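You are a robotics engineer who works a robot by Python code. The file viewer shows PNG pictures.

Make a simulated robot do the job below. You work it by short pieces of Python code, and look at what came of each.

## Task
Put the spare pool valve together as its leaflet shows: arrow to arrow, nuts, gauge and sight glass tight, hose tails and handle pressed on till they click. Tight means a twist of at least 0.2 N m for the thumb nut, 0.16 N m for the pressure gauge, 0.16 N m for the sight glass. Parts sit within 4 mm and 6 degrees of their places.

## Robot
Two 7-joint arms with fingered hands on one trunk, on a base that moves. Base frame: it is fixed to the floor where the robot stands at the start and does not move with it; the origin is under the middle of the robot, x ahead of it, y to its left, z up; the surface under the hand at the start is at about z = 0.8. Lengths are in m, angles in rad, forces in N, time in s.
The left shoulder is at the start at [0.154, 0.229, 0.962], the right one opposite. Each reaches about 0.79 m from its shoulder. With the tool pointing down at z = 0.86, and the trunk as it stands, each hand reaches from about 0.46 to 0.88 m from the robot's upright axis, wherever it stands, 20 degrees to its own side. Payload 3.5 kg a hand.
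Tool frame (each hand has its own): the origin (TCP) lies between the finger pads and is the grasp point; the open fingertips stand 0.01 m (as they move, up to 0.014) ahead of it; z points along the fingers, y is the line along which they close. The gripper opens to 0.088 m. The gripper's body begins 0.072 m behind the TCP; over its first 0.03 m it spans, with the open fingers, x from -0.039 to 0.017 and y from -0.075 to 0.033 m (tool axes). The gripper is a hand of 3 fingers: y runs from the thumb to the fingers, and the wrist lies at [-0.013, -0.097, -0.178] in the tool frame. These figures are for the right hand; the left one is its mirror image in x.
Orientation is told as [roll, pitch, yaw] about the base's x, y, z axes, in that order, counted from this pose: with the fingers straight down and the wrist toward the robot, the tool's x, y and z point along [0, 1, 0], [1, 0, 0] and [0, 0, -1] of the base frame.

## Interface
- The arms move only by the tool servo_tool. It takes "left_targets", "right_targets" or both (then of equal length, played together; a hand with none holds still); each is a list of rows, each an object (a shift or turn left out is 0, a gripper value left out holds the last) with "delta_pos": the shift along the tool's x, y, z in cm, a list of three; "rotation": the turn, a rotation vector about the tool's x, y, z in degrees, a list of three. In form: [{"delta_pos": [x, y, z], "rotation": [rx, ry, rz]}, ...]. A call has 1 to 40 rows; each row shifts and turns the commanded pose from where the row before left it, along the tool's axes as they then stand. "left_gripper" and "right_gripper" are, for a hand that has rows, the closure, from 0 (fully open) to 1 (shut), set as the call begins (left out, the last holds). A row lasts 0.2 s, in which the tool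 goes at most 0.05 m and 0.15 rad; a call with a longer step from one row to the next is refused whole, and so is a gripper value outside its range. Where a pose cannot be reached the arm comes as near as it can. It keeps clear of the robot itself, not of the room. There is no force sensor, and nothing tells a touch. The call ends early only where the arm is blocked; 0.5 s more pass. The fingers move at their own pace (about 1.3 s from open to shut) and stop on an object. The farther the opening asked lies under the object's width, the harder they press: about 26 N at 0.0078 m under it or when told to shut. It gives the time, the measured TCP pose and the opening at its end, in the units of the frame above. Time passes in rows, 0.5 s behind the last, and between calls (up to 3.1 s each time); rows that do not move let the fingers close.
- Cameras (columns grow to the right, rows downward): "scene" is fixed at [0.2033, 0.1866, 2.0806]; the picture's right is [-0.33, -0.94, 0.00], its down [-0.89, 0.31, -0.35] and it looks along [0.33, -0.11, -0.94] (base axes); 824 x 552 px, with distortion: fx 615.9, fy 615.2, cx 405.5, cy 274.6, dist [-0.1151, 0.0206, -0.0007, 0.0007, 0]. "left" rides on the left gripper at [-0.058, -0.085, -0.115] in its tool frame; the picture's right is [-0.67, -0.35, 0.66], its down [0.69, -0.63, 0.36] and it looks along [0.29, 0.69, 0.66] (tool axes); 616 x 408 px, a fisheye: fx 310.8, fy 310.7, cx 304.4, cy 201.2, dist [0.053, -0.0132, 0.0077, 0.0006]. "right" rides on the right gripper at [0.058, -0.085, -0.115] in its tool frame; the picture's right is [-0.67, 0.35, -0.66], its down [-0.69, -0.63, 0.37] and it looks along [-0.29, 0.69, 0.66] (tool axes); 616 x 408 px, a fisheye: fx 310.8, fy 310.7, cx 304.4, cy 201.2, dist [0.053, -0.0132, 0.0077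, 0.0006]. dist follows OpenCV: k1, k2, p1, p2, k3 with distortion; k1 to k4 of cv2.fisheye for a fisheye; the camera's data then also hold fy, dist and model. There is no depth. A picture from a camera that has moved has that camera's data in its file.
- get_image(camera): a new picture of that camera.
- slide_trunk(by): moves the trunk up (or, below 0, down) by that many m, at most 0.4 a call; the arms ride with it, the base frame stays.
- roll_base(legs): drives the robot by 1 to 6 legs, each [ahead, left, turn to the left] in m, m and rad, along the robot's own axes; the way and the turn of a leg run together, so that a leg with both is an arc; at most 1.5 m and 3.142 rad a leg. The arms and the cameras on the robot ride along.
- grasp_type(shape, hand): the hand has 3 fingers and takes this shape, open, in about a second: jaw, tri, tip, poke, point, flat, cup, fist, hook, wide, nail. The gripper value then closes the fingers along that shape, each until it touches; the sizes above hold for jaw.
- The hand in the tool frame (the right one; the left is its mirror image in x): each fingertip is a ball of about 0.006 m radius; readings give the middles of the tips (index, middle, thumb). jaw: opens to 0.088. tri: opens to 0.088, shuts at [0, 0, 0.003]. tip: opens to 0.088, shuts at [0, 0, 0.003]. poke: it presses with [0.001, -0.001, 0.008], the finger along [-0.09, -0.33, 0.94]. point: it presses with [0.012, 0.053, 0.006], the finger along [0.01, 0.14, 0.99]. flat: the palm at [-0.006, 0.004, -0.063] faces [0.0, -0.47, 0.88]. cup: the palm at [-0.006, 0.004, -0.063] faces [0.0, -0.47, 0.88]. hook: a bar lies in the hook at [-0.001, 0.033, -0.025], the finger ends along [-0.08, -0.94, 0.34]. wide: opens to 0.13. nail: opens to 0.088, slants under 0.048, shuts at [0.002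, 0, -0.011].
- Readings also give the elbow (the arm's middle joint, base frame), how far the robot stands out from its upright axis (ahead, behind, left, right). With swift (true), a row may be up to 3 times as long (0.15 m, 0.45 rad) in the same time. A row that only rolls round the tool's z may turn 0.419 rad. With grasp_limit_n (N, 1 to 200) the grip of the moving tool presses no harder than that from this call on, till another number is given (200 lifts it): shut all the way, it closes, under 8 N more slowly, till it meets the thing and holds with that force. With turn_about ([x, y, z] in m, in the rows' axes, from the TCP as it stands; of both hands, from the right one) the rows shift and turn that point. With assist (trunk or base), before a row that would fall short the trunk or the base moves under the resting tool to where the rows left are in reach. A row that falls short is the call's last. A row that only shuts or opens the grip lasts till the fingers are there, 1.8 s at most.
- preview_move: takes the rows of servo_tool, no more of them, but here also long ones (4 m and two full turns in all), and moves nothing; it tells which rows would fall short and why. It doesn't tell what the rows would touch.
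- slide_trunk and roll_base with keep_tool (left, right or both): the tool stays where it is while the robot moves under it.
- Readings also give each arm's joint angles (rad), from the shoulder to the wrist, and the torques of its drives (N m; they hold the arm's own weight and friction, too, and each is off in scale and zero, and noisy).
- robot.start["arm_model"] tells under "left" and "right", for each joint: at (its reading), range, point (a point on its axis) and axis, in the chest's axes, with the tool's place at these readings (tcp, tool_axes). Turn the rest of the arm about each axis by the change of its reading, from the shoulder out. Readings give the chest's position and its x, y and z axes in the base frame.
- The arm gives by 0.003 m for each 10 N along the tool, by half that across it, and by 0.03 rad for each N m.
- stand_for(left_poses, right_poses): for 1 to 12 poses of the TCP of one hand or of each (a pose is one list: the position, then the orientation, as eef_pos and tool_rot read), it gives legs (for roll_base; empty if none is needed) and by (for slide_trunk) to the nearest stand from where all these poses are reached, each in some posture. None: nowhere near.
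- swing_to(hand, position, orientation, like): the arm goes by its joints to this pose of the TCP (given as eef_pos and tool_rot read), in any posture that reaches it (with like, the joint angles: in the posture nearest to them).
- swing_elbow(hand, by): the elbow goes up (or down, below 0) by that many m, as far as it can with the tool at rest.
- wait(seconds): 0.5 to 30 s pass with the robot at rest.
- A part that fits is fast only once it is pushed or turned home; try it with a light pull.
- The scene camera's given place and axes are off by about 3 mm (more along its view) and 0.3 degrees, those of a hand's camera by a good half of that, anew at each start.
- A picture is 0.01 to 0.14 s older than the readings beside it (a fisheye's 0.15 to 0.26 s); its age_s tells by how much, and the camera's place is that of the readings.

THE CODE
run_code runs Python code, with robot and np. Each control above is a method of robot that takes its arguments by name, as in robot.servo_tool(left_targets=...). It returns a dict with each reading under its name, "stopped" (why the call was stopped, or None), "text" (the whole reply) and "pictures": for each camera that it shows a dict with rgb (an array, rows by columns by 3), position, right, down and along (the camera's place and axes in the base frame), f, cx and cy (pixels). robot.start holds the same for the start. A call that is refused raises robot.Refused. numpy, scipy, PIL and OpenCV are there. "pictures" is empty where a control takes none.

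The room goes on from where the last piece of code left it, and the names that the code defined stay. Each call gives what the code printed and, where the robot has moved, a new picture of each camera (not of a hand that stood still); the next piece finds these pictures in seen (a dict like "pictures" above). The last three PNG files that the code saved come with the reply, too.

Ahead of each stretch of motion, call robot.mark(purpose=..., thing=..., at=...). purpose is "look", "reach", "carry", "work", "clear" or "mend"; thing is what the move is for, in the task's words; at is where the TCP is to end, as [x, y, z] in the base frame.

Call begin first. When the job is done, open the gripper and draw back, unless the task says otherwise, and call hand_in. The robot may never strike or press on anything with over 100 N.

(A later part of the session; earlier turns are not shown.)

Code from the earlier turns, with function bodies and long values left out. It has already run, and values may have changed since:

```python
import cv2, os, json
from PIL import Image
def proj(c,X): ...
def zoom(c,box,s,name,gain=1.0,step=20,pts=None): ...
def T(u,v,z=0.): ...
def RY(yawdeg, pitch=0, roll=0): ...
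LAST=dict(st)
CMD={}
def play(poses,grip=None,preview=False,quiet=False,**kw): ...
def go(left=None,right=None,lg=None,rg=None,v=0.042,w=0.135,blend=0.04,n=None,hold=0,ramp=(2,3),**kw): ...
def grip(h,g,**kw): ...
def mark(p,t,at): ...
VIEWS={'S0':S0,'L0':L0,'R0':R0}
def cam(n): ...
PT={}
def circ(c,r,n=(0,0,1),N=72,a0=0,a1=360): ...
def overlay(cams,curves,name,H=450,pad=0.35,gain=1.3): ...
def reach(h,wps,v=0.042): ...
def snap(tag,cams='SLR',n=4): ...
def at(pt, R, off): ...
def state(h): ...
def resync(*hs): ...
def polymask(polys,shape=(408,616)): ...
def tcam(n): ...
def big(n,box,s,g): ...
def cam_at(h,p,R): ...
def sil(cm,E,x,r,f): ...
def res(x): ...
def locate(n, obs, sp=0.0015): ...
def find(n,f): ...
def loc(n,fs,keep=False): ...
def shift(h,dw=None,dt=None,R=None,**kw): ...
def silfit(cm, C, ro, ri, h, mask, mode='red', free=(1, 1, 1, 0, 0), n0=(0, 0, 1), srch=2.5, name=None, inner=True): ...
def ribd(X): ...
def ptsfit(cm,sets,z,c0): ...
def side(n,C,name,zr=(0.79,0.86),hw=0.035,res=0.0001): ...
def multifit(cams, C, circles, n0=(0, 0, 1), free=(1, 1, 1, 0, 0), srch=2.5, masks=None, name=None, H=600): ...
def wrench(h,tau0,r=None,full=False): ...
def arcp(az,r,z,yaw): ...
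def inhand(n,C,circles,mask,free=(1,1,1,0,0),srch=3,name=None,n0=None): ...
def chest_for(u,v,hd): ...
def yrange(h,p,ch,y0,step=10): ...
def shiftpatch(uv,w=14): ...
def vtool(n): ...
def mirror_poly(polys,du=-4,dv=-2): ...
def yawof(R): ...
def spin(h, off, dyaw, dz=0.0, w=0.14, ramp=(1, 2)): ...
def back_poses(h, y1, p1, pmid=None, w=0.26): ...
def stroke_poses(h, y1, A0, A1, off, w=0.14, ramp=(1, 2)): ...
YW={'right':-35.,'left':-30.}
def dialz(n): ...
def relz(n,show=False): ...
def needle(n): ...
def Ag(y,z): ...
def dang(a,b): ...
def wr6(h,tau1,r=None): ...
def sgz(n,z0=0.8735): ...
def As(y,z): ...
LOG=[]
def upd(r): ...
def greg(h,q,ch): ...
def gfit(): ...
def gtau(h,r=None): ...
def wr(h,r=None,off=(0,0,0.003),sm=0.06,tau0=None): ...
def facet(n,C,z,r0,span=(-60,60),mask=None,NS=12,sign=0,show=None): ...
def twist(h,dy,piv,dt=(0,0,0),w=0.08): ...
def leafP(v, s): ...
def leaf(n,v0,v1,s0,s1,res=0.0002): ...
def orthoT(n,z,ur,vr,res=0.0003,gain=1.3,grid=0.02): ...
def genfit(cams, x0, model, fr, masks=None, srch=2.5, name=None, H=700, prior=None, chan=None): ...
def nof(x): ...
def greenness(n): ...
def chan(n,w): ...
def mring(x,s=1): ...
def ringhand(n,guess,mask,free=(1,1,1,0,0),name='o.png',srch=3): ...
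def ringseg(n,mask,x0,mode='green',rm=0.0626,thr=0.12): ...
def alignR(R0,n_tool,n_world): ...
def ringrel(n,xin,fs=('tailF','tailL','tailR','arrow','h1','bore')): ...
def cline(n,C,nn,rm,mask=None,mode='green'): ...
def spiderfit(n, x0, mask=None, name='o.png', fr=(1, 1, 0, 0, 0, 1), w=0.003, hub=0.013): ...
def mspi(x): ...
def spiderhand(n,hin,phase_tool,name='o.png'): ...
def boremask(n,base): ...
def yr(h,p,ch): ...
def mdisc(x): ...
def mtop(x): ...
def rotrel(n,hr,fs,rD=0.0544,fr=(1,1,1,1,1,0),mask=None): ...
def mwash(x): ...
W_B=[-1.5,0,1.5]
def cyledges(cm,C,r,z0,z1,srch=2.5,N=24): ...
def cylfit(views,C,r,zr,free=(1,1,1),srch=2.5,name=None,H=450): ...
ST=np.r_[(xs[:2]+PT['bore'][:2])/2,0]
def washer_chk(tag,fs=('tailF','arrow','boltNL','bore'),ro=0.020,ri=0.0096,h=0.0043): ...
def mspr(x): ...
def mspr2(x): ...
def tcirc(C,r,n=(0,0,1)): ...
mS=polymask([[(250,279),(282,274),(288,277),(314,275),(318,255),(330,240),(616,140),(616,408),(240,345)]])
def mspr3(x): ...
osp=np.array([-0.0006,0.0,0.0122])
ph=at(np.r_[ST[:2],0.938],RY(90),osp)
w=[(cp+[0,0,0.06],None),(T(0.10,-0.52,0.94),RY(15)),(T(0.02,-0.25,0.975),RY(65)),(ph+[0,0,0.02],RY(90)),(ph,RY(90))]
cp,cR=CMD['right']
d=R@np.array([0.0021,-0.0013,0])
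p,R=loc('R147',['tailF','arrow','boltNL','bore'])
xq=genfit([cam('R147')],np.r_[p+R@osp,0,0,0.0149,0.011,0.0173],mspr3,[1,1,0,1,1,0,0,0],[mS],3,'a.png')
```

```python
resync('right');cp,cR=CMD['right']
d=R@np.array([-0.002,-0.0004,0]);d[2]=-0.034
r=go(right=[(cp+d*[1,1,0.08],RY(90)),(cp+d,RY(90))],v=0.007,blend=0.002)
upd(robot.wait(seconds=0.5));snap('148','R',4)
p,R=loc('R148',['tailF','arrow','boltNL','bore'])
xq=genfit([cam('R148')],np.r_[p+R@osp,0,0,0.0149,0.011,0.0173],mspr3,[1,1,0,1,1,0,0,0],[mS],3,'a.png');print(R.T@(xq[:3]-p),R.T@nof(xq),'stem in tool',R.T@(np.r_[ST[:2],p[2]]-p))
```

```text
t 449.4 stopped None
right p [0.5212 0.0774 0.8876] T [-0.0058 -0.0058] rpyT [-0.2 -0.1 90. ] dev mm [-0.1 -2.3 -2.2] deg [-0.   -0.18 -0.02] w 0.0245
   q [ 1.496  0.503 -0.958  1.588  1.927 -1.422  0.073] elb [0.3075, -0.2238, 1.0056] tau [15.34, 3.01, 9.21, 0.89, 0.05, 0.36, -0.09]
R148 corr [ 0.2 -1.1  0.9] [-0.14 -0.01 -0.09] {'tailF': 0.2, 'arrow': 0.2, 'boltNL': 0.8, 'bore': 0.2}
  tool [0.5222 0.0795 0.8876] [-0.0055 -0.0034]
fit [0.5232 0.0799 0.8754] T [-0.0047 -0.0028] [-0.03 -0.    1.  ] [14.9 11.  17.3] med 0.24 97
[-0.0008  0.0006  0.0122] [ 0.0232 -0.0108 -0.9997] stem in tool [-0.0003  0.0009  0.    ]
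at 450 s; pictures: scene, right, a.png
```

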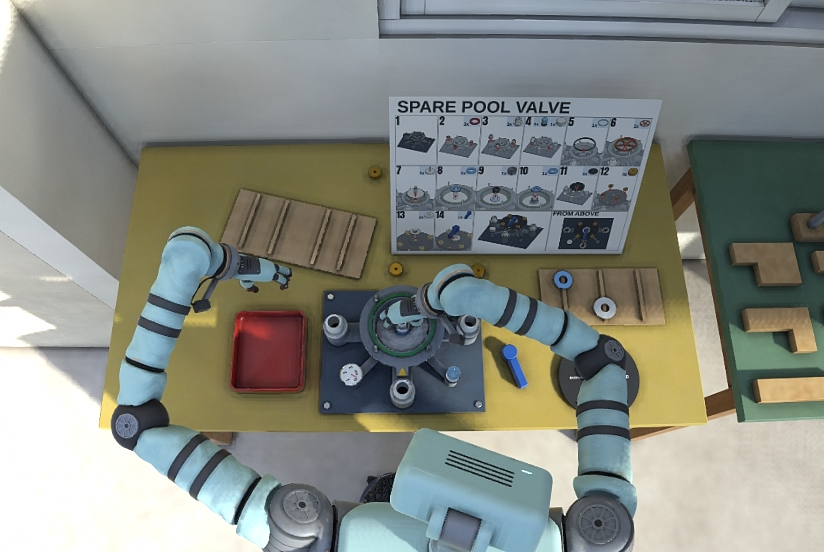

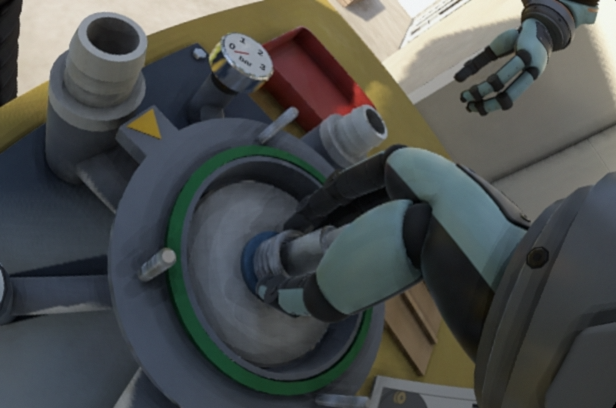

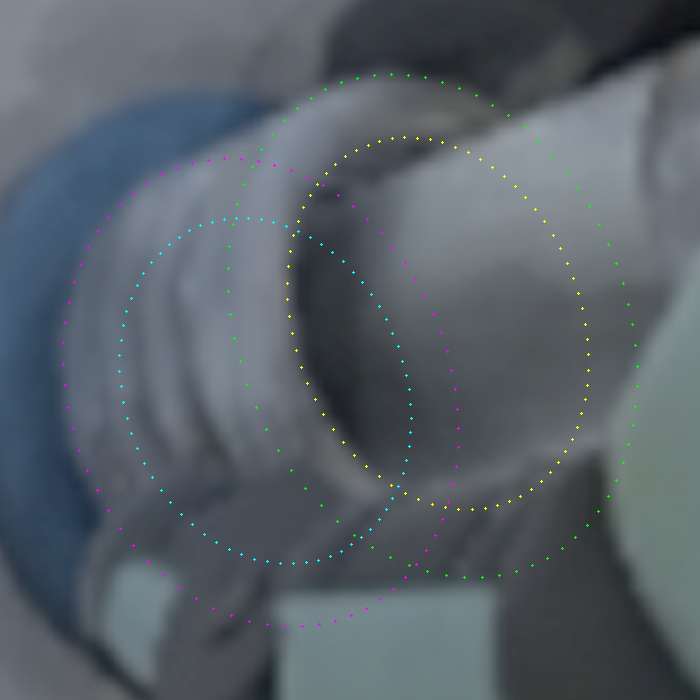

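```python
resync('right');cp,cR=CMD['right']
mark('clear','spring',cp)
r=grip('right',0.40,quiet=True)
ph=at(np.r_[PT['blue1'][:2],0.8185+0.023],RY(90),[-0.0012,-0.001,0])
w=[(cp+[0,0,0.08],None),(T(0.04,-0.17,0.965),RY(90)),(ph+[0,0,0.05],RY(90)),(ph,RY(90))]
reach('right',w)
mark('reach','blue washer',ph)
r=go(right=w,blend=0.03)
upd(robot.wait(seconds=0.5));snap('149','SLR',4)
p,R=vtool('R149')
mk=polymask([[(235,300),(300,290),(340,240),(616,140),(616,408),(330,350),(240,345)]])
x0=np.r_[PT['blue1'][:2],0.8185,0,0,0.020,0.0096,0.0043]
xw=genfit([chan('R149',W_B)],x0,mwash,[1,1,0,0,0,0,0,0],[mk],3.5,None);print(R.T@(xw[:3]-p))
xw2=genfit([chan('R149',W_B)],xw,mwash,[1,1,1,0,0,0,0,0],[mk],3,None);print(R.T@(xw2[:3]-p))
zoom(VIEWS['L149'],(270,0,400,120),7,'c.png',1.3)
```

```text
tips [[0.0058, 0.0319, 0.0029], [-0.009, 0.0327, 0.0024], [0.0005, -0.0335, 0.003]]
every row is in reach
t 455.3 stopped None
right p [ 0.5191 -0.2885  0.8449] T [ 0.1096 -0.353 ] rpyT [-0.2 -0.1 90. ] dev mm [0.6 2.1 3.4] deg [-0.   -0.18 -0.02] w 0.0537
   q [ 1.276  0.895 -0.688  1.     2.409 -1.868 -0.744] elb [0.2156, -0.3239, 1.002] tau [15.5, 7.69, 7.26, 1.51, 0.26, 0.24, -0.02]
fit [ 0.5196 -0.2922  0.8185] T [ 0.1112 -0.3563] [0. 0. 1.] [20.   9.6  4.3] med 0.27 154
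[-0.0007 -0.0037  0.0243]
fit [ 0.519  -0.2926  0.8195] T [ 0.1108 -0.3569] [0. 0. 1.] [20.   9.6  4.3] med 0.21 153
[-0.0003 -0.0043  0.0234]
at 456 s; pictures: scene, right, c.png
```

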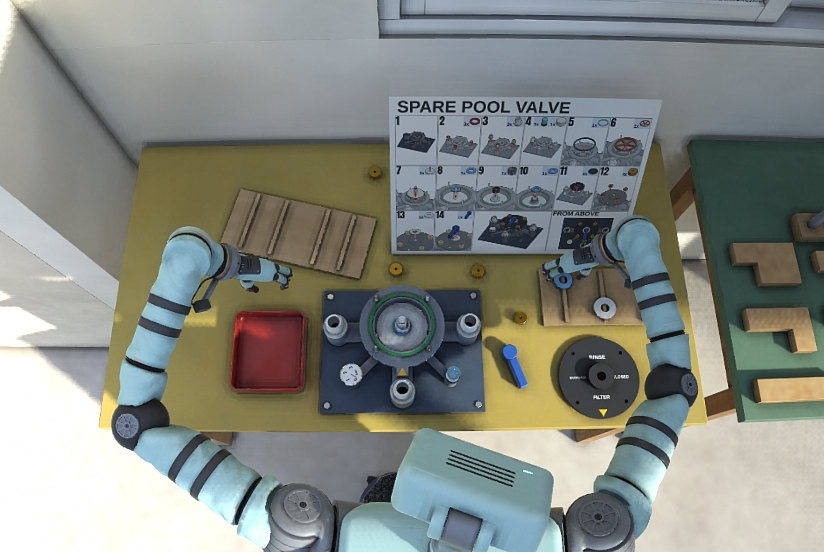

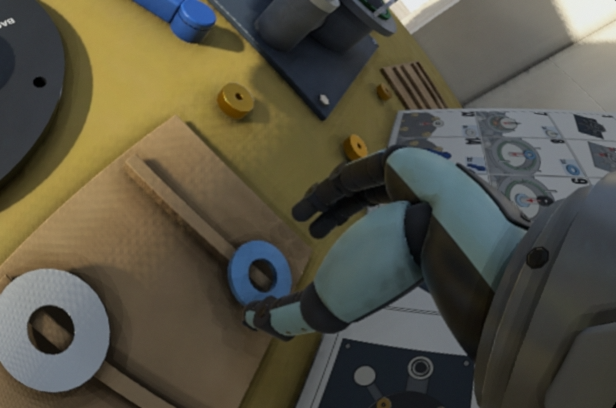

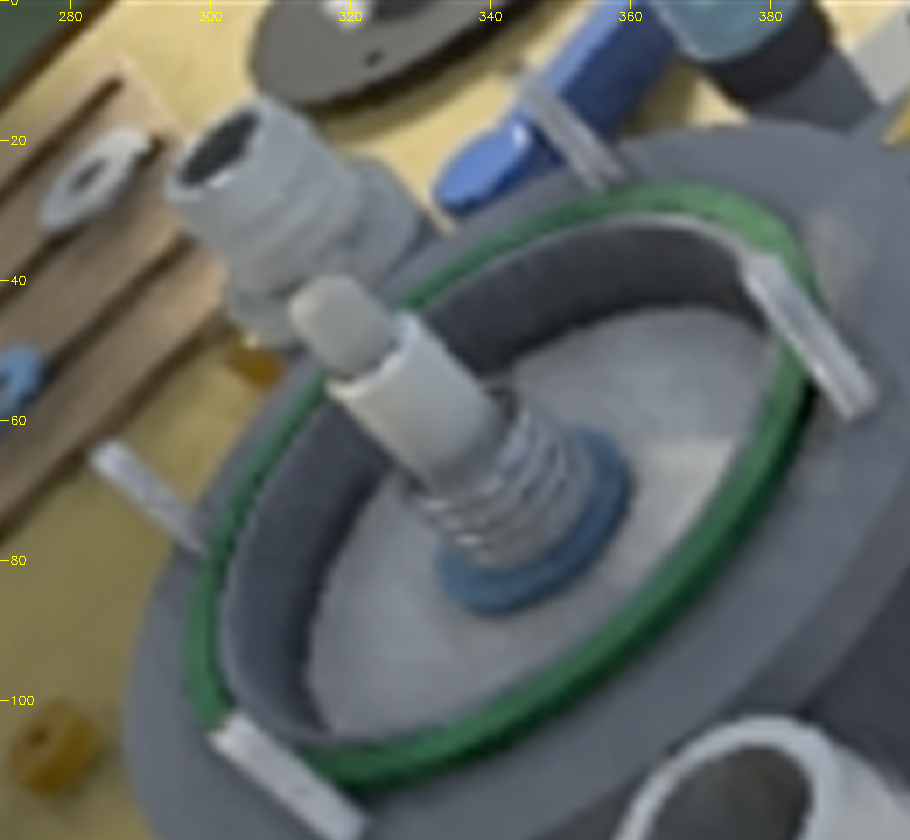

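```python
resync('right');cp,cR=CMD['right'];d=cR@np.array([0.0006,-0.003,0.0243])
mark('reach','blue washer',cp+d)
r=go(right=[(cp+d*[1,1,0.35],RY(90)),(cp+d,RY(90))],v=0.012,blend=0.005)
upd(robot.wait(seconds=0.5));snap('150','R',4)
p,R=vtool('R150')
xw=genfit([chan('R150',W_B)],xw,mwash,[1,1,1,0,0,0,0,0],[None],3,None);print(R.T@(xw[:3]-p))
zoom(VIEWS['R150'],(200,160,380,360),4,'c.png',1.3)
```

```text
t 457.1 stopped None
right p [ 0.5168 -0.2928  0.8184] T [ 0.1088 -0.3578] rpyT [-0.2 -0.1 90. ] dev mm [-1.3 -1.7 -1.2] deg [-0.   -0.18 -0.02] w 0.0537
   q [ 1.237  0.873 -0.679  0.97   2.372 -1.838 -0.803] elb [0.2151, -0.3211, 0.9911] tau [15.45, 7.8, 7.09, 1.67, 0.24, 0.2, 0.0]
fit [ 0.5184 -0.2934  0.8199] T [ 0.1105 -0.3579] [0. 0. 1.] [20.   9.6  4.3] med 0.24 152
[-0.0011 -0.0004 -0.0024]
at 458 s; pictures: scene, right, c.png
```

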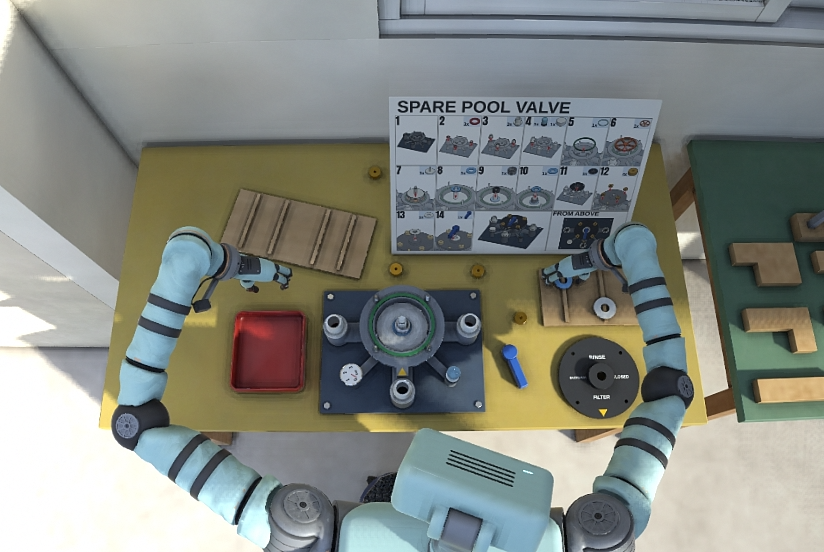

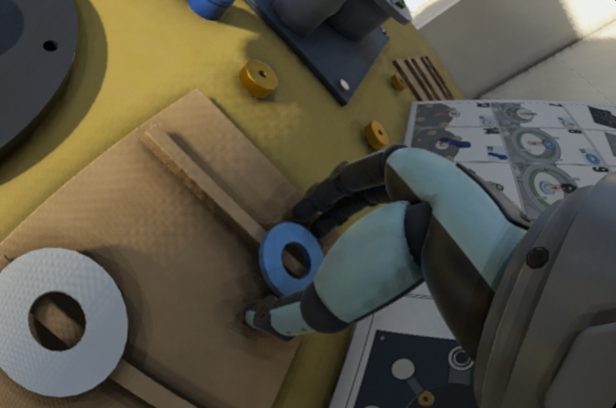

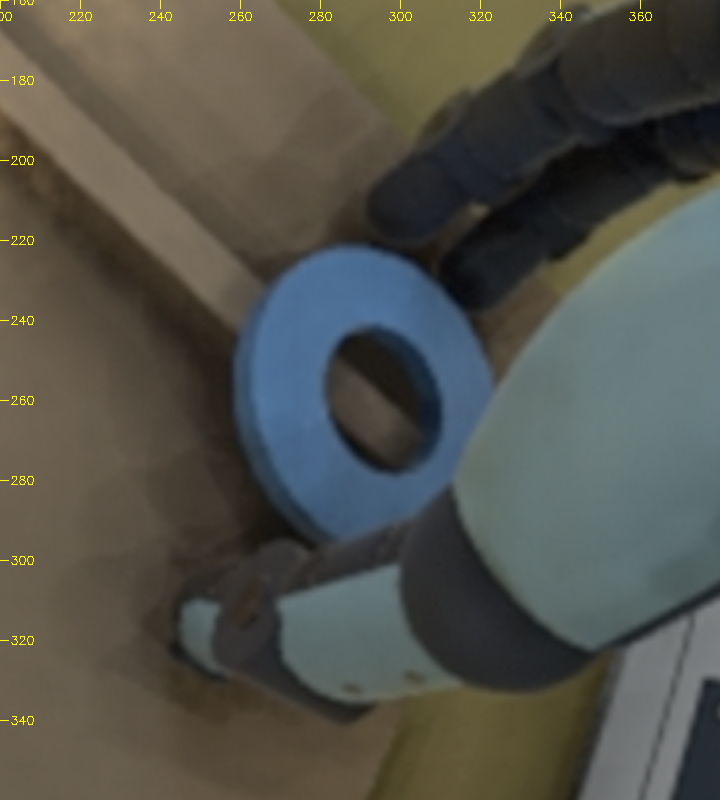

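```python
r=grip('right',1.0,grasp_limit_n=4)
upd(robot.wait(seconds=0.5));snap('151','R',4)
p,R=vtool('R151')
xw=genfit([chan('R151',W_B)],xw,mwash,[1,1,1,1,1,0,0,0],[None],3,None)
print(R.T@(xw[:3]-p),R.T@nof(xw));ow=R.T@(xw[:3]-p)
zoom(VIEWS['R151'],(200,160,380,360),4,'c.png',1.3)
```

```text
t 459.1 stopped None
right p [ 0.5168 -0.2929  0.8183] T [ 0.1088 -0.3579] rpyT [-0.2 -0.1 90. ] dev mm [-1.3 -1.8 -1.3] deg [-0.   -0.18 -0.02] w 0.0307
   q [ 1.239  0.873 -0.679  0.97   2.372 -1.838 -0.803] elb [0.2158, -0.3191, 0.992] tau [15.23, 7.42, 7.27, 1.62, 0.29, 0.21, -0.03]
tips [[0.0039, 0.0177, 0.003], [-0.0093, 0.019, 0.0026], [0.0, -0.0223, 0.0021]]
fit [ 0.5045 -0.3029  0.839 ] T [ 0.1003 -0.3714] [0.115 0.177 0.977] [20.   9.6  4.3] med 0.31 31
[ 0.009  -0.0137 -0.0212] [-0.0543  0.2062 -0.977 ]
at 460 s; pictures: scene, right, c.png
```

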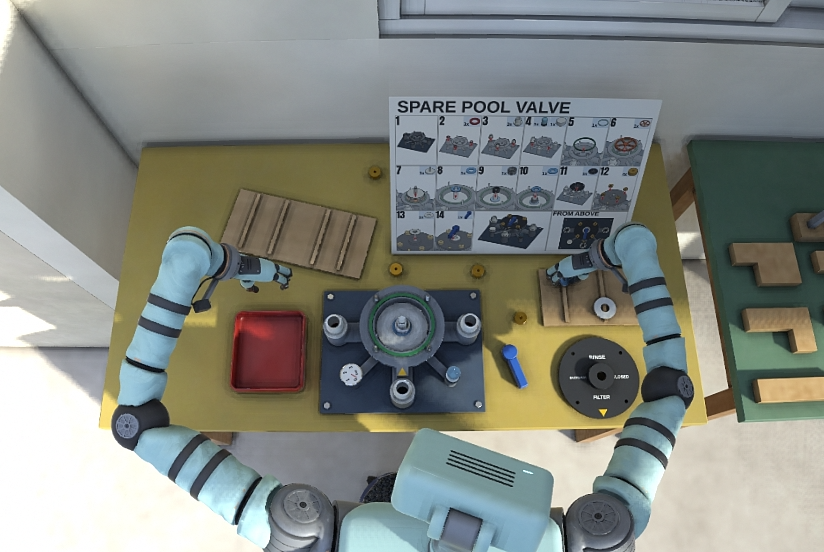

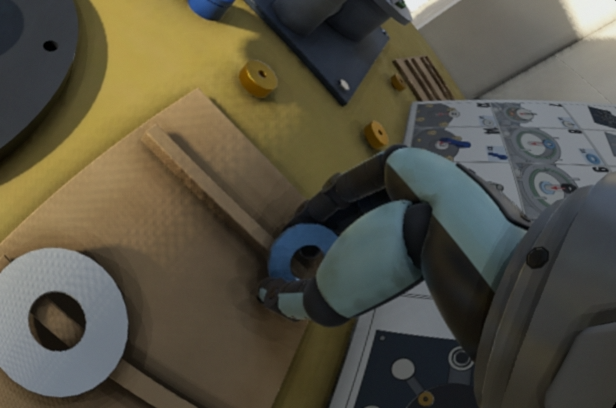

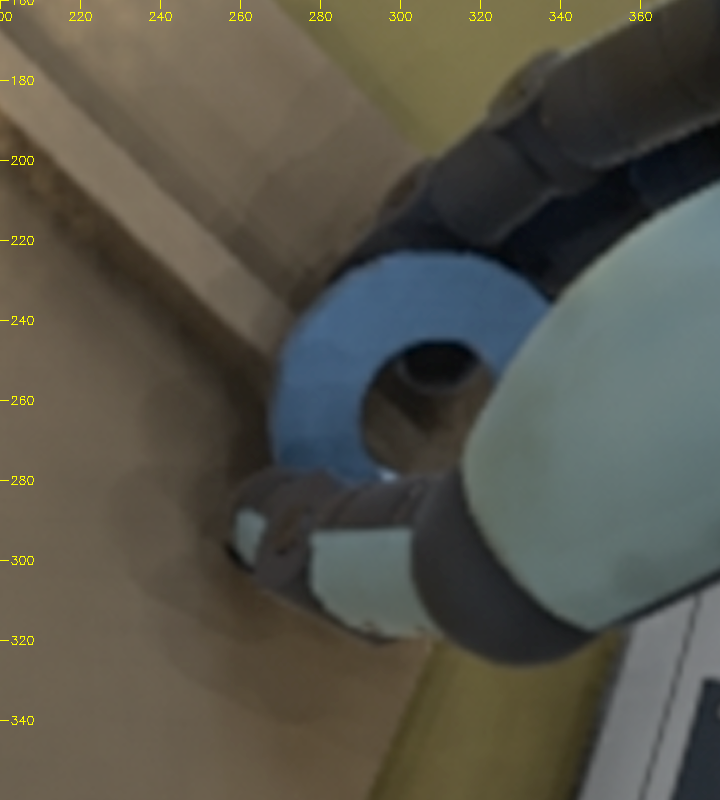

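```python
for l_ in LOG[-2:]:print(np.array(l_['right_fingertips']).round(4).tolist())
mW=polymask([[(255,279),(300,277),(313,276),(316,262),(324,248),(338,232),(616,140),(616,408),(240,345)]])
best=None
for ty in(0.3,0.5,0.7):
  for zc in(-0.006,-0.010):
    nt=np.array([0,-ty,-1.]);nw=R@nt;x0=np.r_[p+R@np.array([-0.002,-0.002,zc]),nw[:2]/nw[2]*0.05,0.020,0.0096,0.0043]
    try:
        x=genfit([chan('R151',W_B)],x0,mwash,[1,1,1,1,1,0,0,0],[mW],5,None);x=genfit([chan('R151',W_B)],x,mwash,[1,1,1,1,1,0,0,0],[mW],3,None);print('   ',R.T@(x[:3]-p),R.T@nof(x))
    except Exception as e:print(e)
    if ty==0.5 and zc==-0.010:best=x
C_,n_,cs_=mwash(best);overlay([cam('R151')],[circ(C_+dz*n_,r_,n_,72) for dz,r_,*_ in cs_],'a.png',800,0.15,1.6)
```

```text
[[0.0039, 0.0177, 0.003], [-0.0093, 0.019, 0.0026], [0.0, -0.0223, 0.0021]]
[[0.0054, 0.0142, 0.0038], [-0.0093, 0.0139, 0.0042], [-0.0003, -0.0179, 0.003]]
fit [ 0.5214 -0.2966  0.8291] T [ 0.1143 -0.3599] [-0.441 -0.49   0.752] [20.   9.6  4.3] med 0.24 90
fit [ 0.5206 -0.2972  0.8302] T [ 0.1138 -0.3608] [-0.462 -0.473  0.75 ] [20.   9.6  4.3] med 0.21 90
    [-0.0044 -0.0031 -0.0123] [ 0.2841 -0.595  -0.7519]
fit [ 0.5211 -0.2967  0.8294] T [ 0.1141 -0.3601] [-0.427 -0.506  0.749] [20.   9.6  4.3] med 0.21 91
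fit [ 0.5208 -0.2971  0.83  ] T [ 0.1139 -0.3606] [-0.445 -0.477  0.758] [20.   9.6  4.3] med 0.2 89
    [-0.0045 -0.0029 -0.0121] [ 0.2667 -0.5935 -0.7593]
fit [ 0.5218 -0.2961  0.8285] T [ 0.1145 -0.3593] [-0.408 -0.513  0.755] [20.   9.6  4.3] med 0.2 90
fit [ 0.5218 -0.296   0.8284] T [ 0.1145 -0.3593] [-0.396 -0.512  0.762] [20.   9.6  4.3] med 0.2 91
    [-0.0051 -0.0016 -0.0105] [ 0.2087 -0.6114 -0.7633]
fit [ 0.5216 -0.2962  0.8286] T [ 0.1144 -0.3595] [-0.405 -0.502  0.764] [20.   9.6  4.3] med 0.18 90
fit [ 0.5219 -0.296   0.8283] T [ 0.1146 -0.3592] [-0.424 -0.512  0.747] [20.   9.6  4.3] med 0.21 92
    [-0.0052 -0.0016 -0.0104] [ 0.235  -0.6198 -0.7488]
fit [ 0.5201 -0.2977  0.831 ] T [ 0.1135 -0.3614] [-0.476 -0.474  0.741] [20.   9.6  4.3] med 0.18 90
fit [ 0.5212 -0.2966  0.8292] T [ 0.1142 -0.36  ] [-0.424 -0.498  0.757] [20.   9.6  4.3] med 0.19 89
    [-0.0048 -0.0023 -0.0113] [ 0.2396 -0.6064 -0.7582]
fit [ 0.5208 -0.297   0.83  ] T [ 0.1139 -0.3605] [-0.448 -0.488  0.749] [20.   9.6  4.3] med 0.2 91
fit [ 0.5207 -0.2971  0.8301] T [ 0.1138 -0.3606] [-0.443 -0.497  0.746] [20.   9.6  4.3] med 0.18 88
    [-0.0045 -0.003  -0.0122] [ 0.2585 -0.6122 -0.7473]
at 460 s; pictures: a.png
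```

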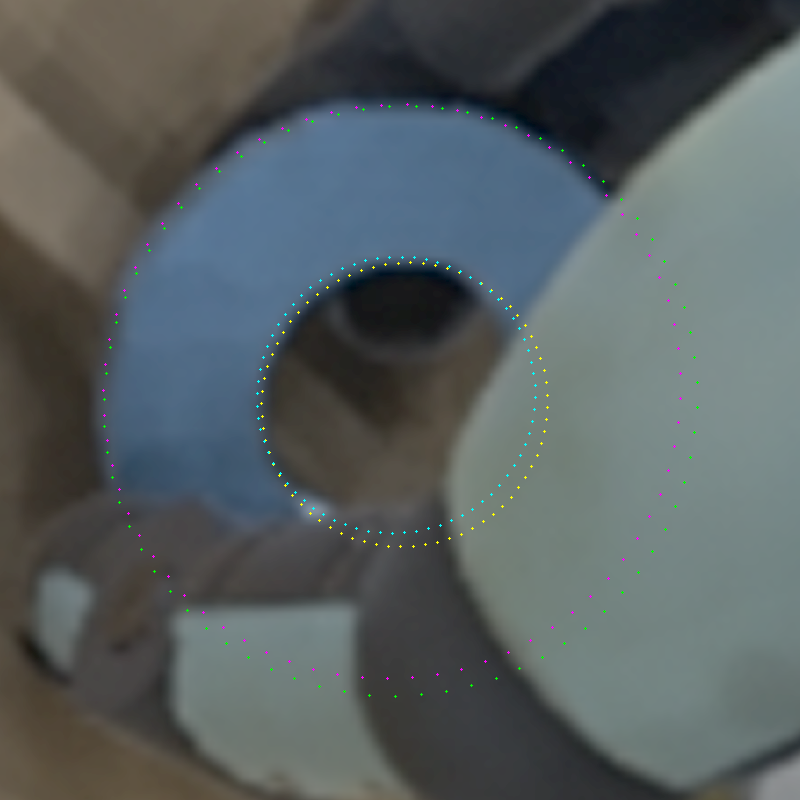

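```python
mark('mend','blue washer',CMD['right'][0])
r=grip('right',0.58)
upd(robot.wait(seconds=0.5));snap('152','R',4)
p,R=vtool('R152');print(np.array(LAST['right_fingertips']).round(4).tolist())
zoom(VIEWS['R152'],(200,160,380,360),4,'c.png',1.3)
```

```text
t 460.5 stopped None
right p [ 0.5167 -0.2929  0.8185] T [ 0.1087 -0.3579] rpyT [-0.2 -0.1 90. ] dev mm [-1.4 -1.8 -1.1] deg [-0.   -0.18 -0.02] w 0.0377
   q [ 1.239  0.873 -0.679  0.97   2.372 -1.838 -0.801] elb [0.2155, -0.32, 0.9923] tau [15.19, 7.63, 7.09, 1.65, 0.24, 0.18, -0.05]
tips [[0.0047, 0.0232, 0.0029], [-0.0093, 0.0242, 0.0032], [0.0, -0.0275, 0.0013]]
[[0.0047, 0.0232, 0.0029], [-0.0098, 0.0249, 0.0036], [-0.0003, -0.025, 0.002]]
at 461 s; pictures: scene, right, c.png
```

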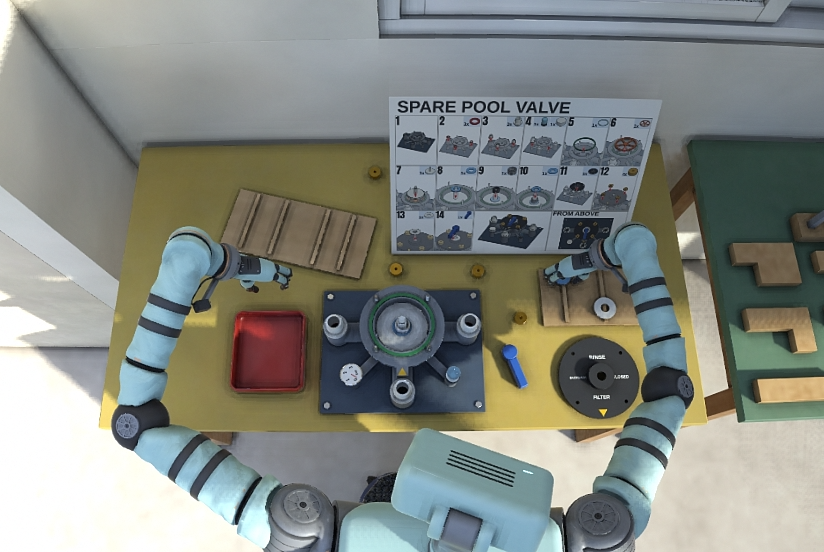

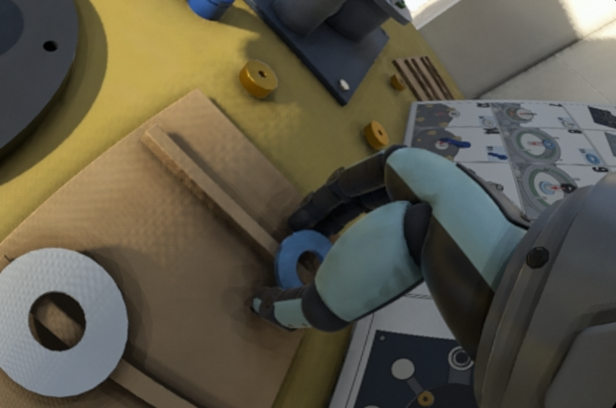

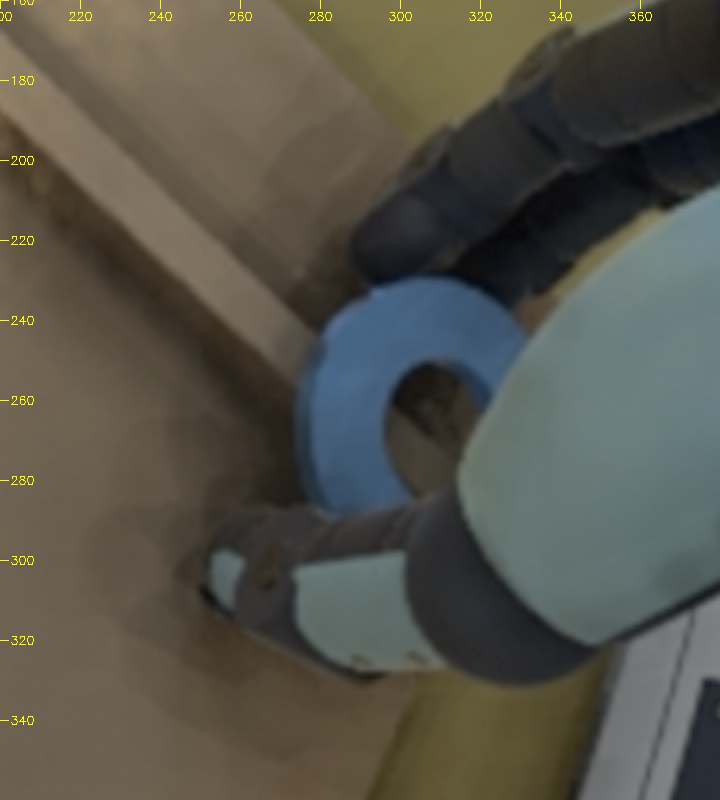

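```python
mW2=polymask([[(250,289),(275,285),(285,287),(313,283),(316,262),(324,250),(338,234),(616,140),(616,408),(240,345)]])
x=np.r_[p+R@np.array([-0.011,0.002,-0.0024]),0,0,0.020,0.0096,0.0043]
x=genfit([chan('R152',W_B)],x,mwash,[1,1,0,0,0,0,0,0],[mW2],5,None);print('   ',R.T@(x[:3]-p),R.T@nof(x))
x2=genfit([chan('R152',W_B)],x,mwash,[1,1,1,1,1,0,0,0],[mW2],3,None);print('   ',R.T@(x2[:3]-p),R.T@nof(x2))
x3=genfit([chan('R152',W_B)],x,mwash,[1,1,0,1,1,0,0,0],[mW2],3,None);print('   ',R.T@(x3[:3]-p),R.T@nof(x3))
C_,n_,cs_=mwash(x3);overlay([cam('R152')],[circ(C_+dz*n_,r_,n_,72) for dz,r_,*_ in cs_],'a.png',800,0.15,1.6)
Image.fromarray(np.hstack([orthoT('S132',0.816,(0.0,0.16),(-0.50,-0.30),0.0003),orthoT('R150',0.816,(0.0,0.16),(-0.50,-0.30),0.0003)])).save('b.png')
```

```text
fit [ 0.528  -0.2956  0.82  ] T [ 0.1202 -0.3569] [0. 0. 1.] [20.   9.6  4.3] med 0.21 60
    [-0.0109  0.0007 -0.0024] [-0.002   0.0019 -1.    ]
fit [ 0.5289 -0.2936  0.8198] T [ 0.1205 -0.3547] [-0.068 -0.186  0.98 ] [20.   9.6  4.3] med 0.24 93
    [-0.0111  0.0028 -0.0022] [ 0.003  -0.1961 -0.9806]
fit [ 0.5287 -0.2938  0.82  ] T [ 0.1204 -0.355 ] [-0.062 -0.191  0.98 ] [20.   9.6  4.3] med 0.2 94
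    [-0.011   0.0026 -0.0024] [-0.0045 -0.1992 -0.98  ]
at 461 s; pictures: a.png, b.png
```

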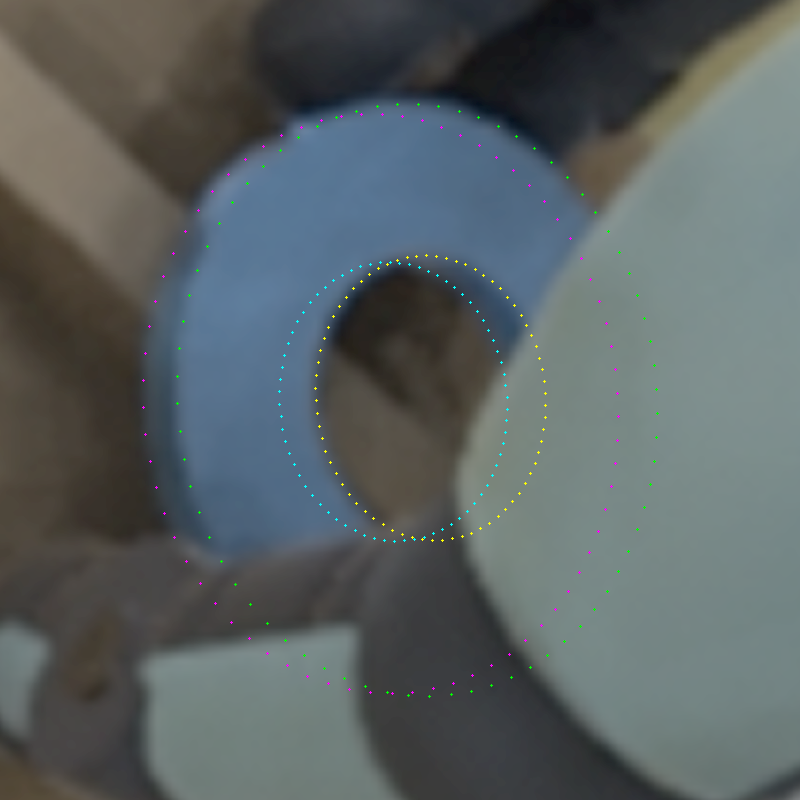

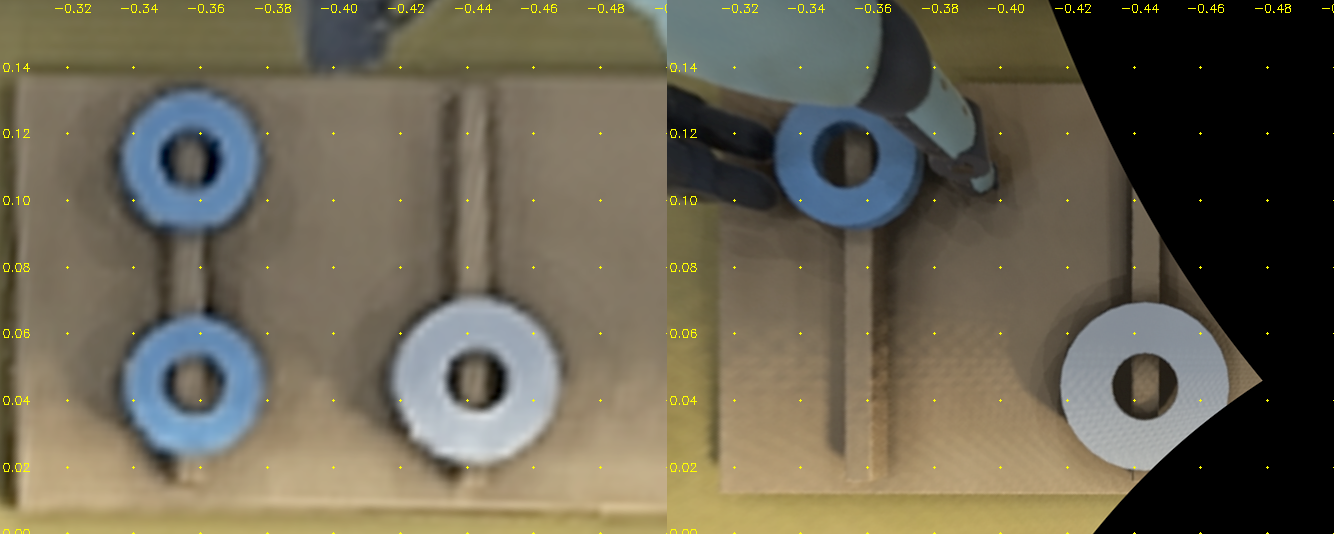

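```python
def orthotool(n,z,xr,yr_,res=0.0001,gain=1.5,grid=0.005):
    tc=tcam(n);xs=np.arange(xr[0],xr[1],res);ys=np.arange(yr_[1],yr_[0],-res)
    P=np.stack(np.broadcast_arrays(xs[None,:],ys[:,None],np.array(z)),-1);uv=proj(tc,P.reshape(-1,3)).reshape(len(ys),len(xs),2).astype('f')
    im=cv2.remap(VIEWS[n]['rgb'],uv[...,0],uv[...,1],cv2.INTER_CUBIC);im=np.clip(255*(np.clip(im,0,255)/255.)**(1/gain),0,255).astype(np.uint8)
    for x_ in np.arange(np.ceil(xr[0]/grid)*grid,xr[1],grid):
        cv2.putText(im,'%d'%round(x_*1e3),(int(round((x_-xr[0])/res))-8,12),0,0.4,(255,255,0),1)
        for y_ in np.arange(np.ceil(yr_[0]/grid)*grid,yr_[1],grid):cv2.circle(im,(int(round((x_-xr[0])/res)),int(round((yr_[1]-y_)/res))),1,(255,255,0),-1)
    for y_ in np.arange(np.ceil(yr_[0]/grid)*grid,yr_[1],grid):cv2.putText(im,'%d'%round(y_*1e3),(2,int(round((yr_[1]-y_)/res))+4),0,0.4,(255,255,0),1)
    return im
Image.fromarray(np.vstack([orthotool('R150',-0.0003,(-0.035,0.06),(-0.025,0.025)),orthotool('R152',-0.0003,(-0.035,0.06),(-0.025,0.025))])).save('a.png')
```

```text
at 461 s; pictures: a.png
```

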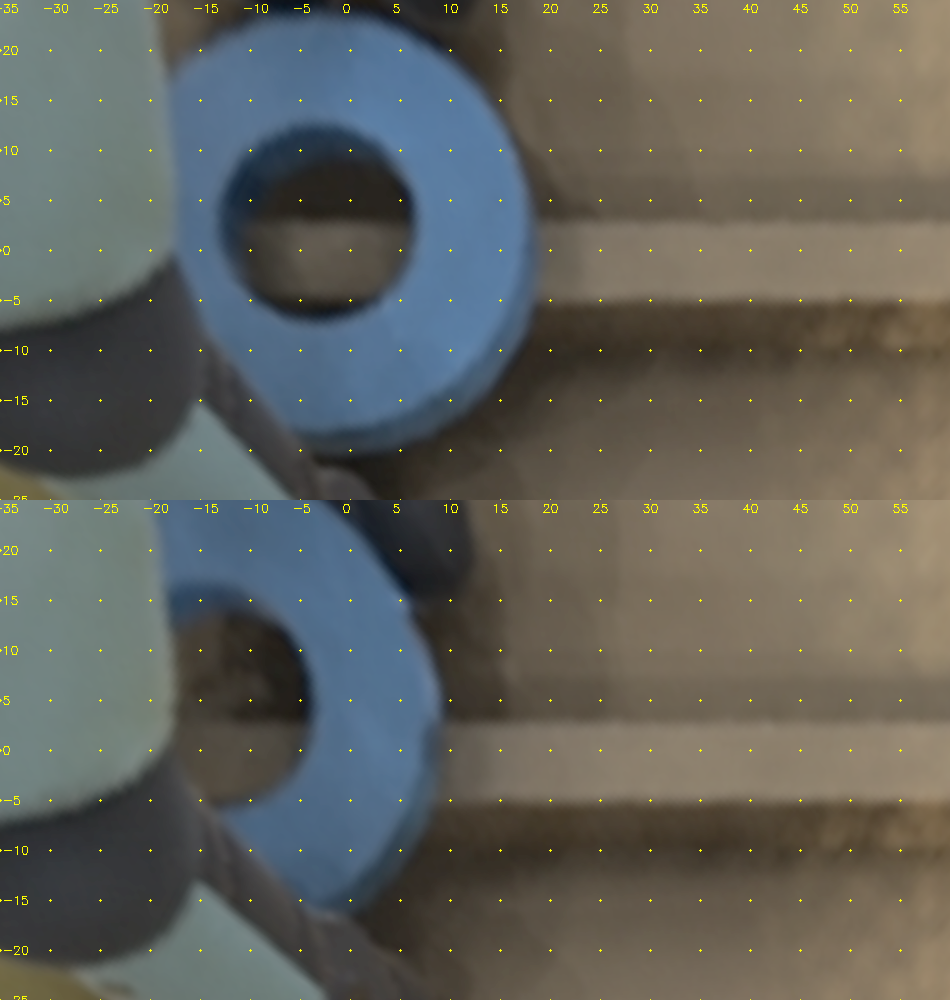

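```python
resync('right');cp,cR=CMD['right']
P_=[(cp+cR@np.array([0,0.0026,0])*f,cR) for f in np.linspace(0,1,7)[1:]]
r=play({'right':P_})
upd(robot.wait(seconds=0.5));snap('153','R',4)
p,R=vtool('R153');print(np.array(LAST['right_fingertips']).round(4).tolist())
x=np.r_[p+R@np.array([-0.0102,-0.0005,-0.0024]),0,0,0.020,0.0096,0.0043]
x=genfit([chan('R153',W_B)],x,mwash,[1,1,0,1,1,0,0,0],[mW2],4,None)
x=genfit([chan('R153',W_B)],x,mwash,[1,1,0,1,1,0,0,0],[mW2],3,None);print('   ',R.T@(x[:3]-p),R.T@nof(x))
Image.fromarray(np.vstack([orthotool('R152',-0.0003,(-0.035,0.06),(-0.025,0.025)),orthotool('R153',-0.0003,(-0.035,0.06),(-0.025,0.025))])).save('a.png')
```

```text
t 462.4 stopped None
right p [ 0.5183 -0.2895  0.8179] T [ 0.1091 -0.3542] rpyT [-0.2 -0.1 90. ] dev mm [ 0.4  0.9 -0.2] deg [-0.03 -0.02  0.01] w 0.0371
   q [ 1.239  0.869 -0.681  0.976  2.367 -1.833 -0.796] elb [0.2134, -0.3216, 0.9909] tau [15.9, 7.26, 6.95, 1.75, 0.24, 0.18, -0.01]
[[0.0047, 0.0232, 0.0029], [-0.0093, 0.0248, 0.0024], [-0.0003, -0.025, 0.002]]
fit [ 0.5289 -0.2945  0.8199] T [ 0.1208 -0.3555] [ 0.011 -0.012  1.   ] [20.   9.6  4.3] med 0.23 95
fit [ 0.5289 -0.2945  0.8199] T [ 0.1208 -0.3556] [ 0.012 -0.015  1.   ] [20.   9.6  4.3] med 0.18 93
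    [-0.0102 -0.0018 -0.0024] [-0.0187 -0.0086 -0.9998]
at 463 s; pictures: scene, a.png
```

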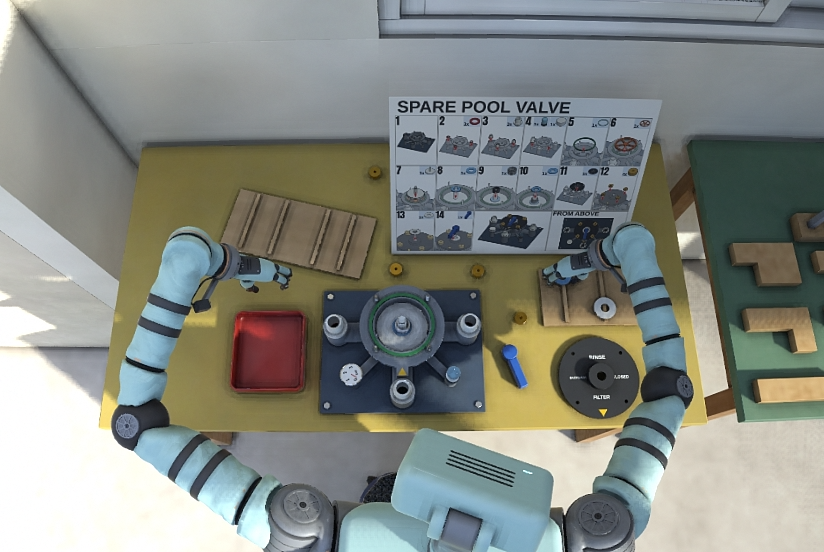

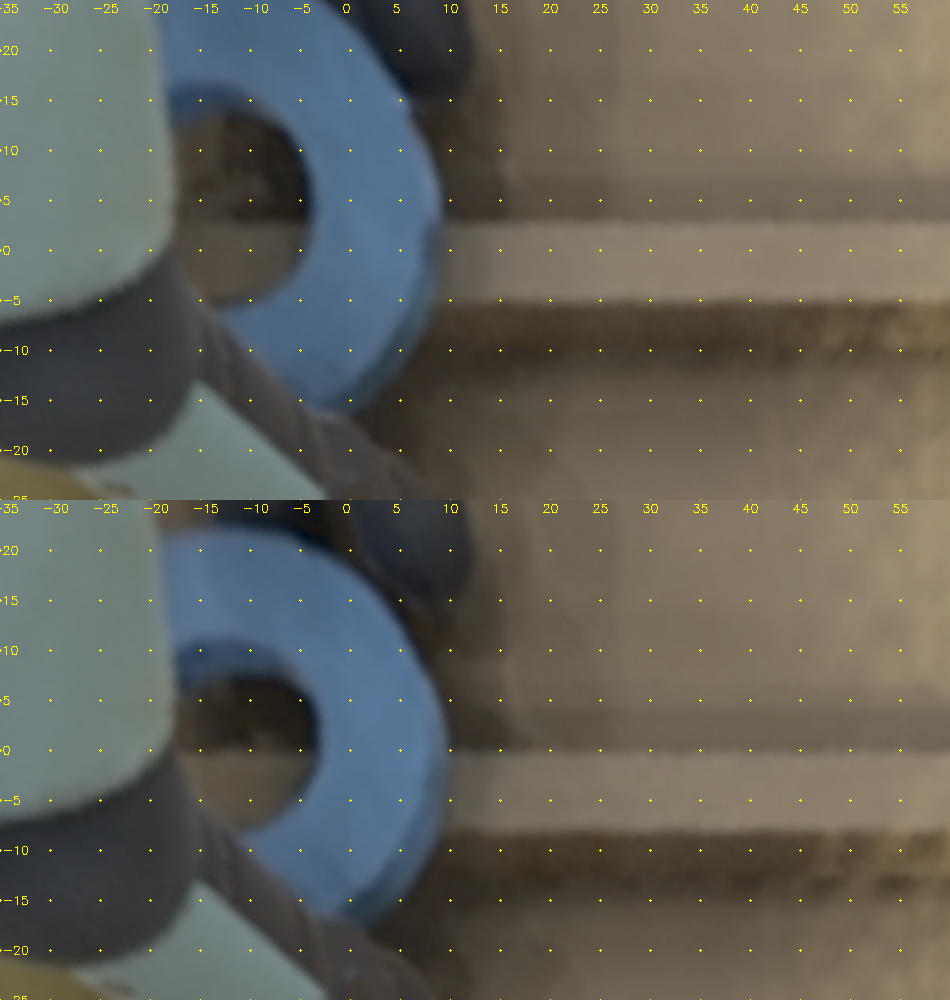

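```python
resync('right');cp,cR=CMD['right']
P_=[(cp+cR@np.array([-0.0088,-0.0012,-0.003])*f,cR) for f in (0,0.25,0.7,1)]
mark('reach','blue washer',P_[-1][0])
r=play({'right':P_},{'right':0.44})
upd(robot.wait(seconds=0.5));snap('154','R',4)
p,R=vtool('R154');print(np.array(LAST['right_fingertips']).round(4).tolist())
x=np.r_[p+R@np.array([-0.0014,-0.0005,0.0006]),0,0,0.020,0.0096,0.0043]
x=genfit([chan('R154',W_B)],x,mwash,[1,1,0,0,0,0,0,0],[None],4,None)
xw=genfit([chan('R154',W_B)],x,mwash,[1,1,1,0,0,0,0,0],[None],3,None);print('   ',R.T@(xw[:3]-p))
zoom(VIEWS['R154'],(200,160,380,360),4,'c.png',1.3)
```

```text
t 464.8 stopped None
right p [ 0.5271 -0.2947  0.823 ] T [ 0.1191 -0.3563] rpyT [ 0.1 -0.2 90. ] dev mm [ 0.1 -1.3  2.3] deg [ 0.11  0.21 -0.03] w 0.0487
   q [ 1.278  0.843 -0.684  0.894  2.375 -1.866 -0.813] elb [0.2259, -0.3119, 0.9974] tau [16.3, 6.82, 6.64, 1.6, 0.25, 0.14, 0.02]
[[0.0037, 0.0315, 0.0028], [-0.0084, 0.0302, 0.0029], [0.0005, -0.0308, 0.0023]]
fit [ 0.5276 -0.294   0.8214] T [ 0.1194 -0.3555] [0. 0. 1.] [20.   9.6  4.3] med 0.29 153
fit [ 0.5283 -0.2934  0.8203] T [ 0.1198 -0.3547] [0. 0. 1.] [20.   9.6  4.3] med 0.24 154
    [-0.0012 -0.0001  0.0017]
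at 465 s; pictures: scene, right, c.png
```

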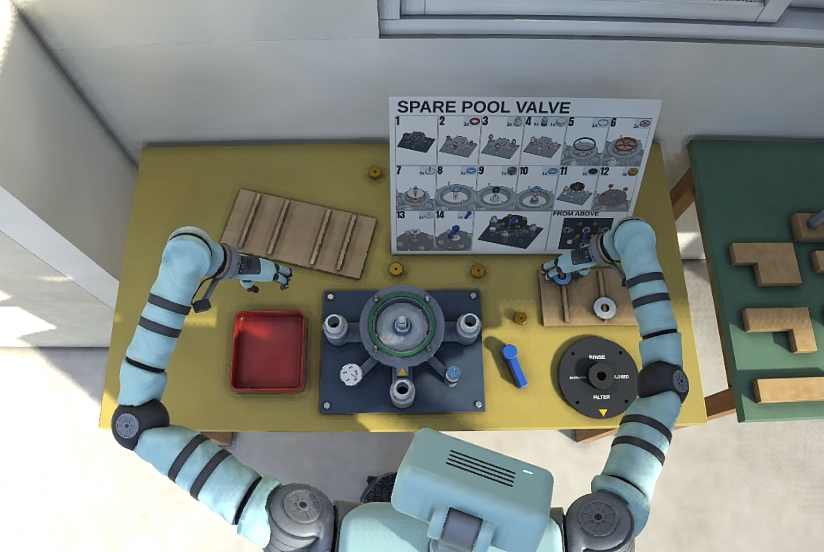

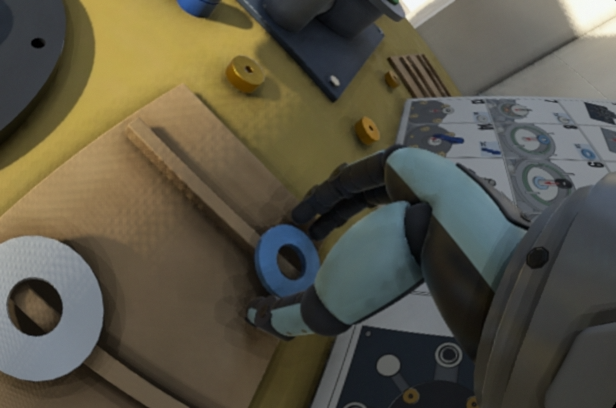

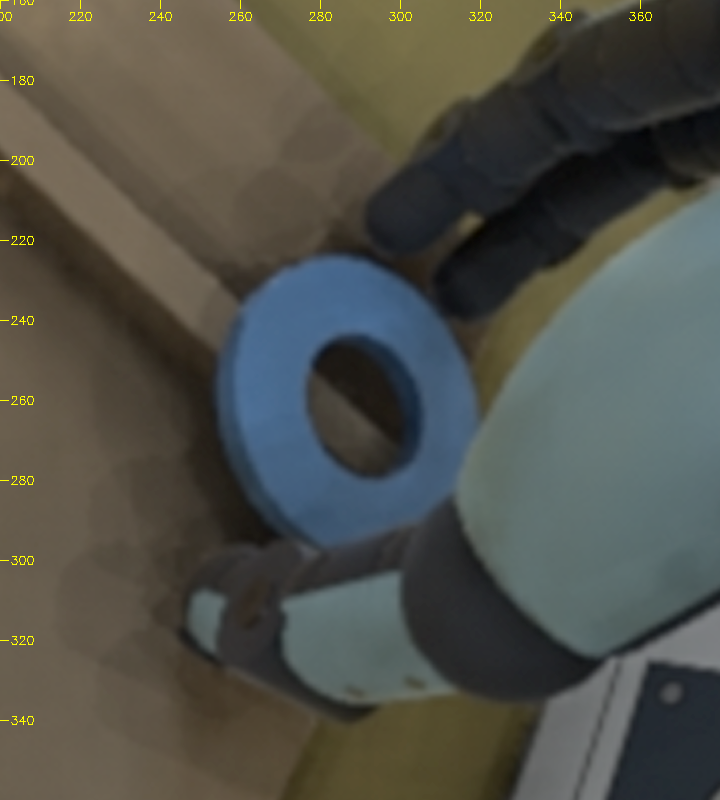

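```python
r=grip('right',1.0,grasp_limit_n=4)
upd(robot.wait(seconds=0.5));snap('155','R',4)
p,R=vtool('R155');print(np.array(LAST['right_fingertips']).round(4).tolist())
xw=genfit([chan('R155',W_B)],xw,mwash,[1,1,1,1,1,0,0,0],[None],3,None)
print(R.T@(xw[:3]-p),R.T@nof(xw));ow=R.T@(xw[:3]-p)
zoom(VIEWS['R155'],(200,160,380,360),4,'c.png',1.3)
```

```text
t 466.5 stopped None
right p [ 0.5271 -0.2947  0.823 ] T [ 0.1191 -0.3563] rpyT [ 0.1 -0.1 90. ] dev mm [ 0.1 -1.3  2.3] deg [ 0.    0.24 -0.03] w 0.035
   q [ 1.278  0.843 -0.684  0.895  2.374 -1.864 -0.813] elb [0.2259, -0.3119, 0.9974] tau [15.82, 7.13, 6.89, 1.61, 0.27, 0.18, -0.03]
tips [[0.0052, 0.0221, 0.0024], [-0.0089, 0.0235, 0.0034], [0.0002, -0.024, 0.0018]]
[[0.0052, 0.0221, 0.0024], [-0.0099, 0.0217, 0.004], [0.0002, -0.024, 0.0018]]
fit [ 0.529  -0.2949  0.8195] T [ 0.121  -0.3559] [-0.019 -0.003  1.   ] [20.   9.6  4.3] med 0.21 137
[-0.0024 -0.0013  0.0025] [ 0.0183 -0.0105 -0.9998]
at 467 s; pictures: scene, right, c.png
```

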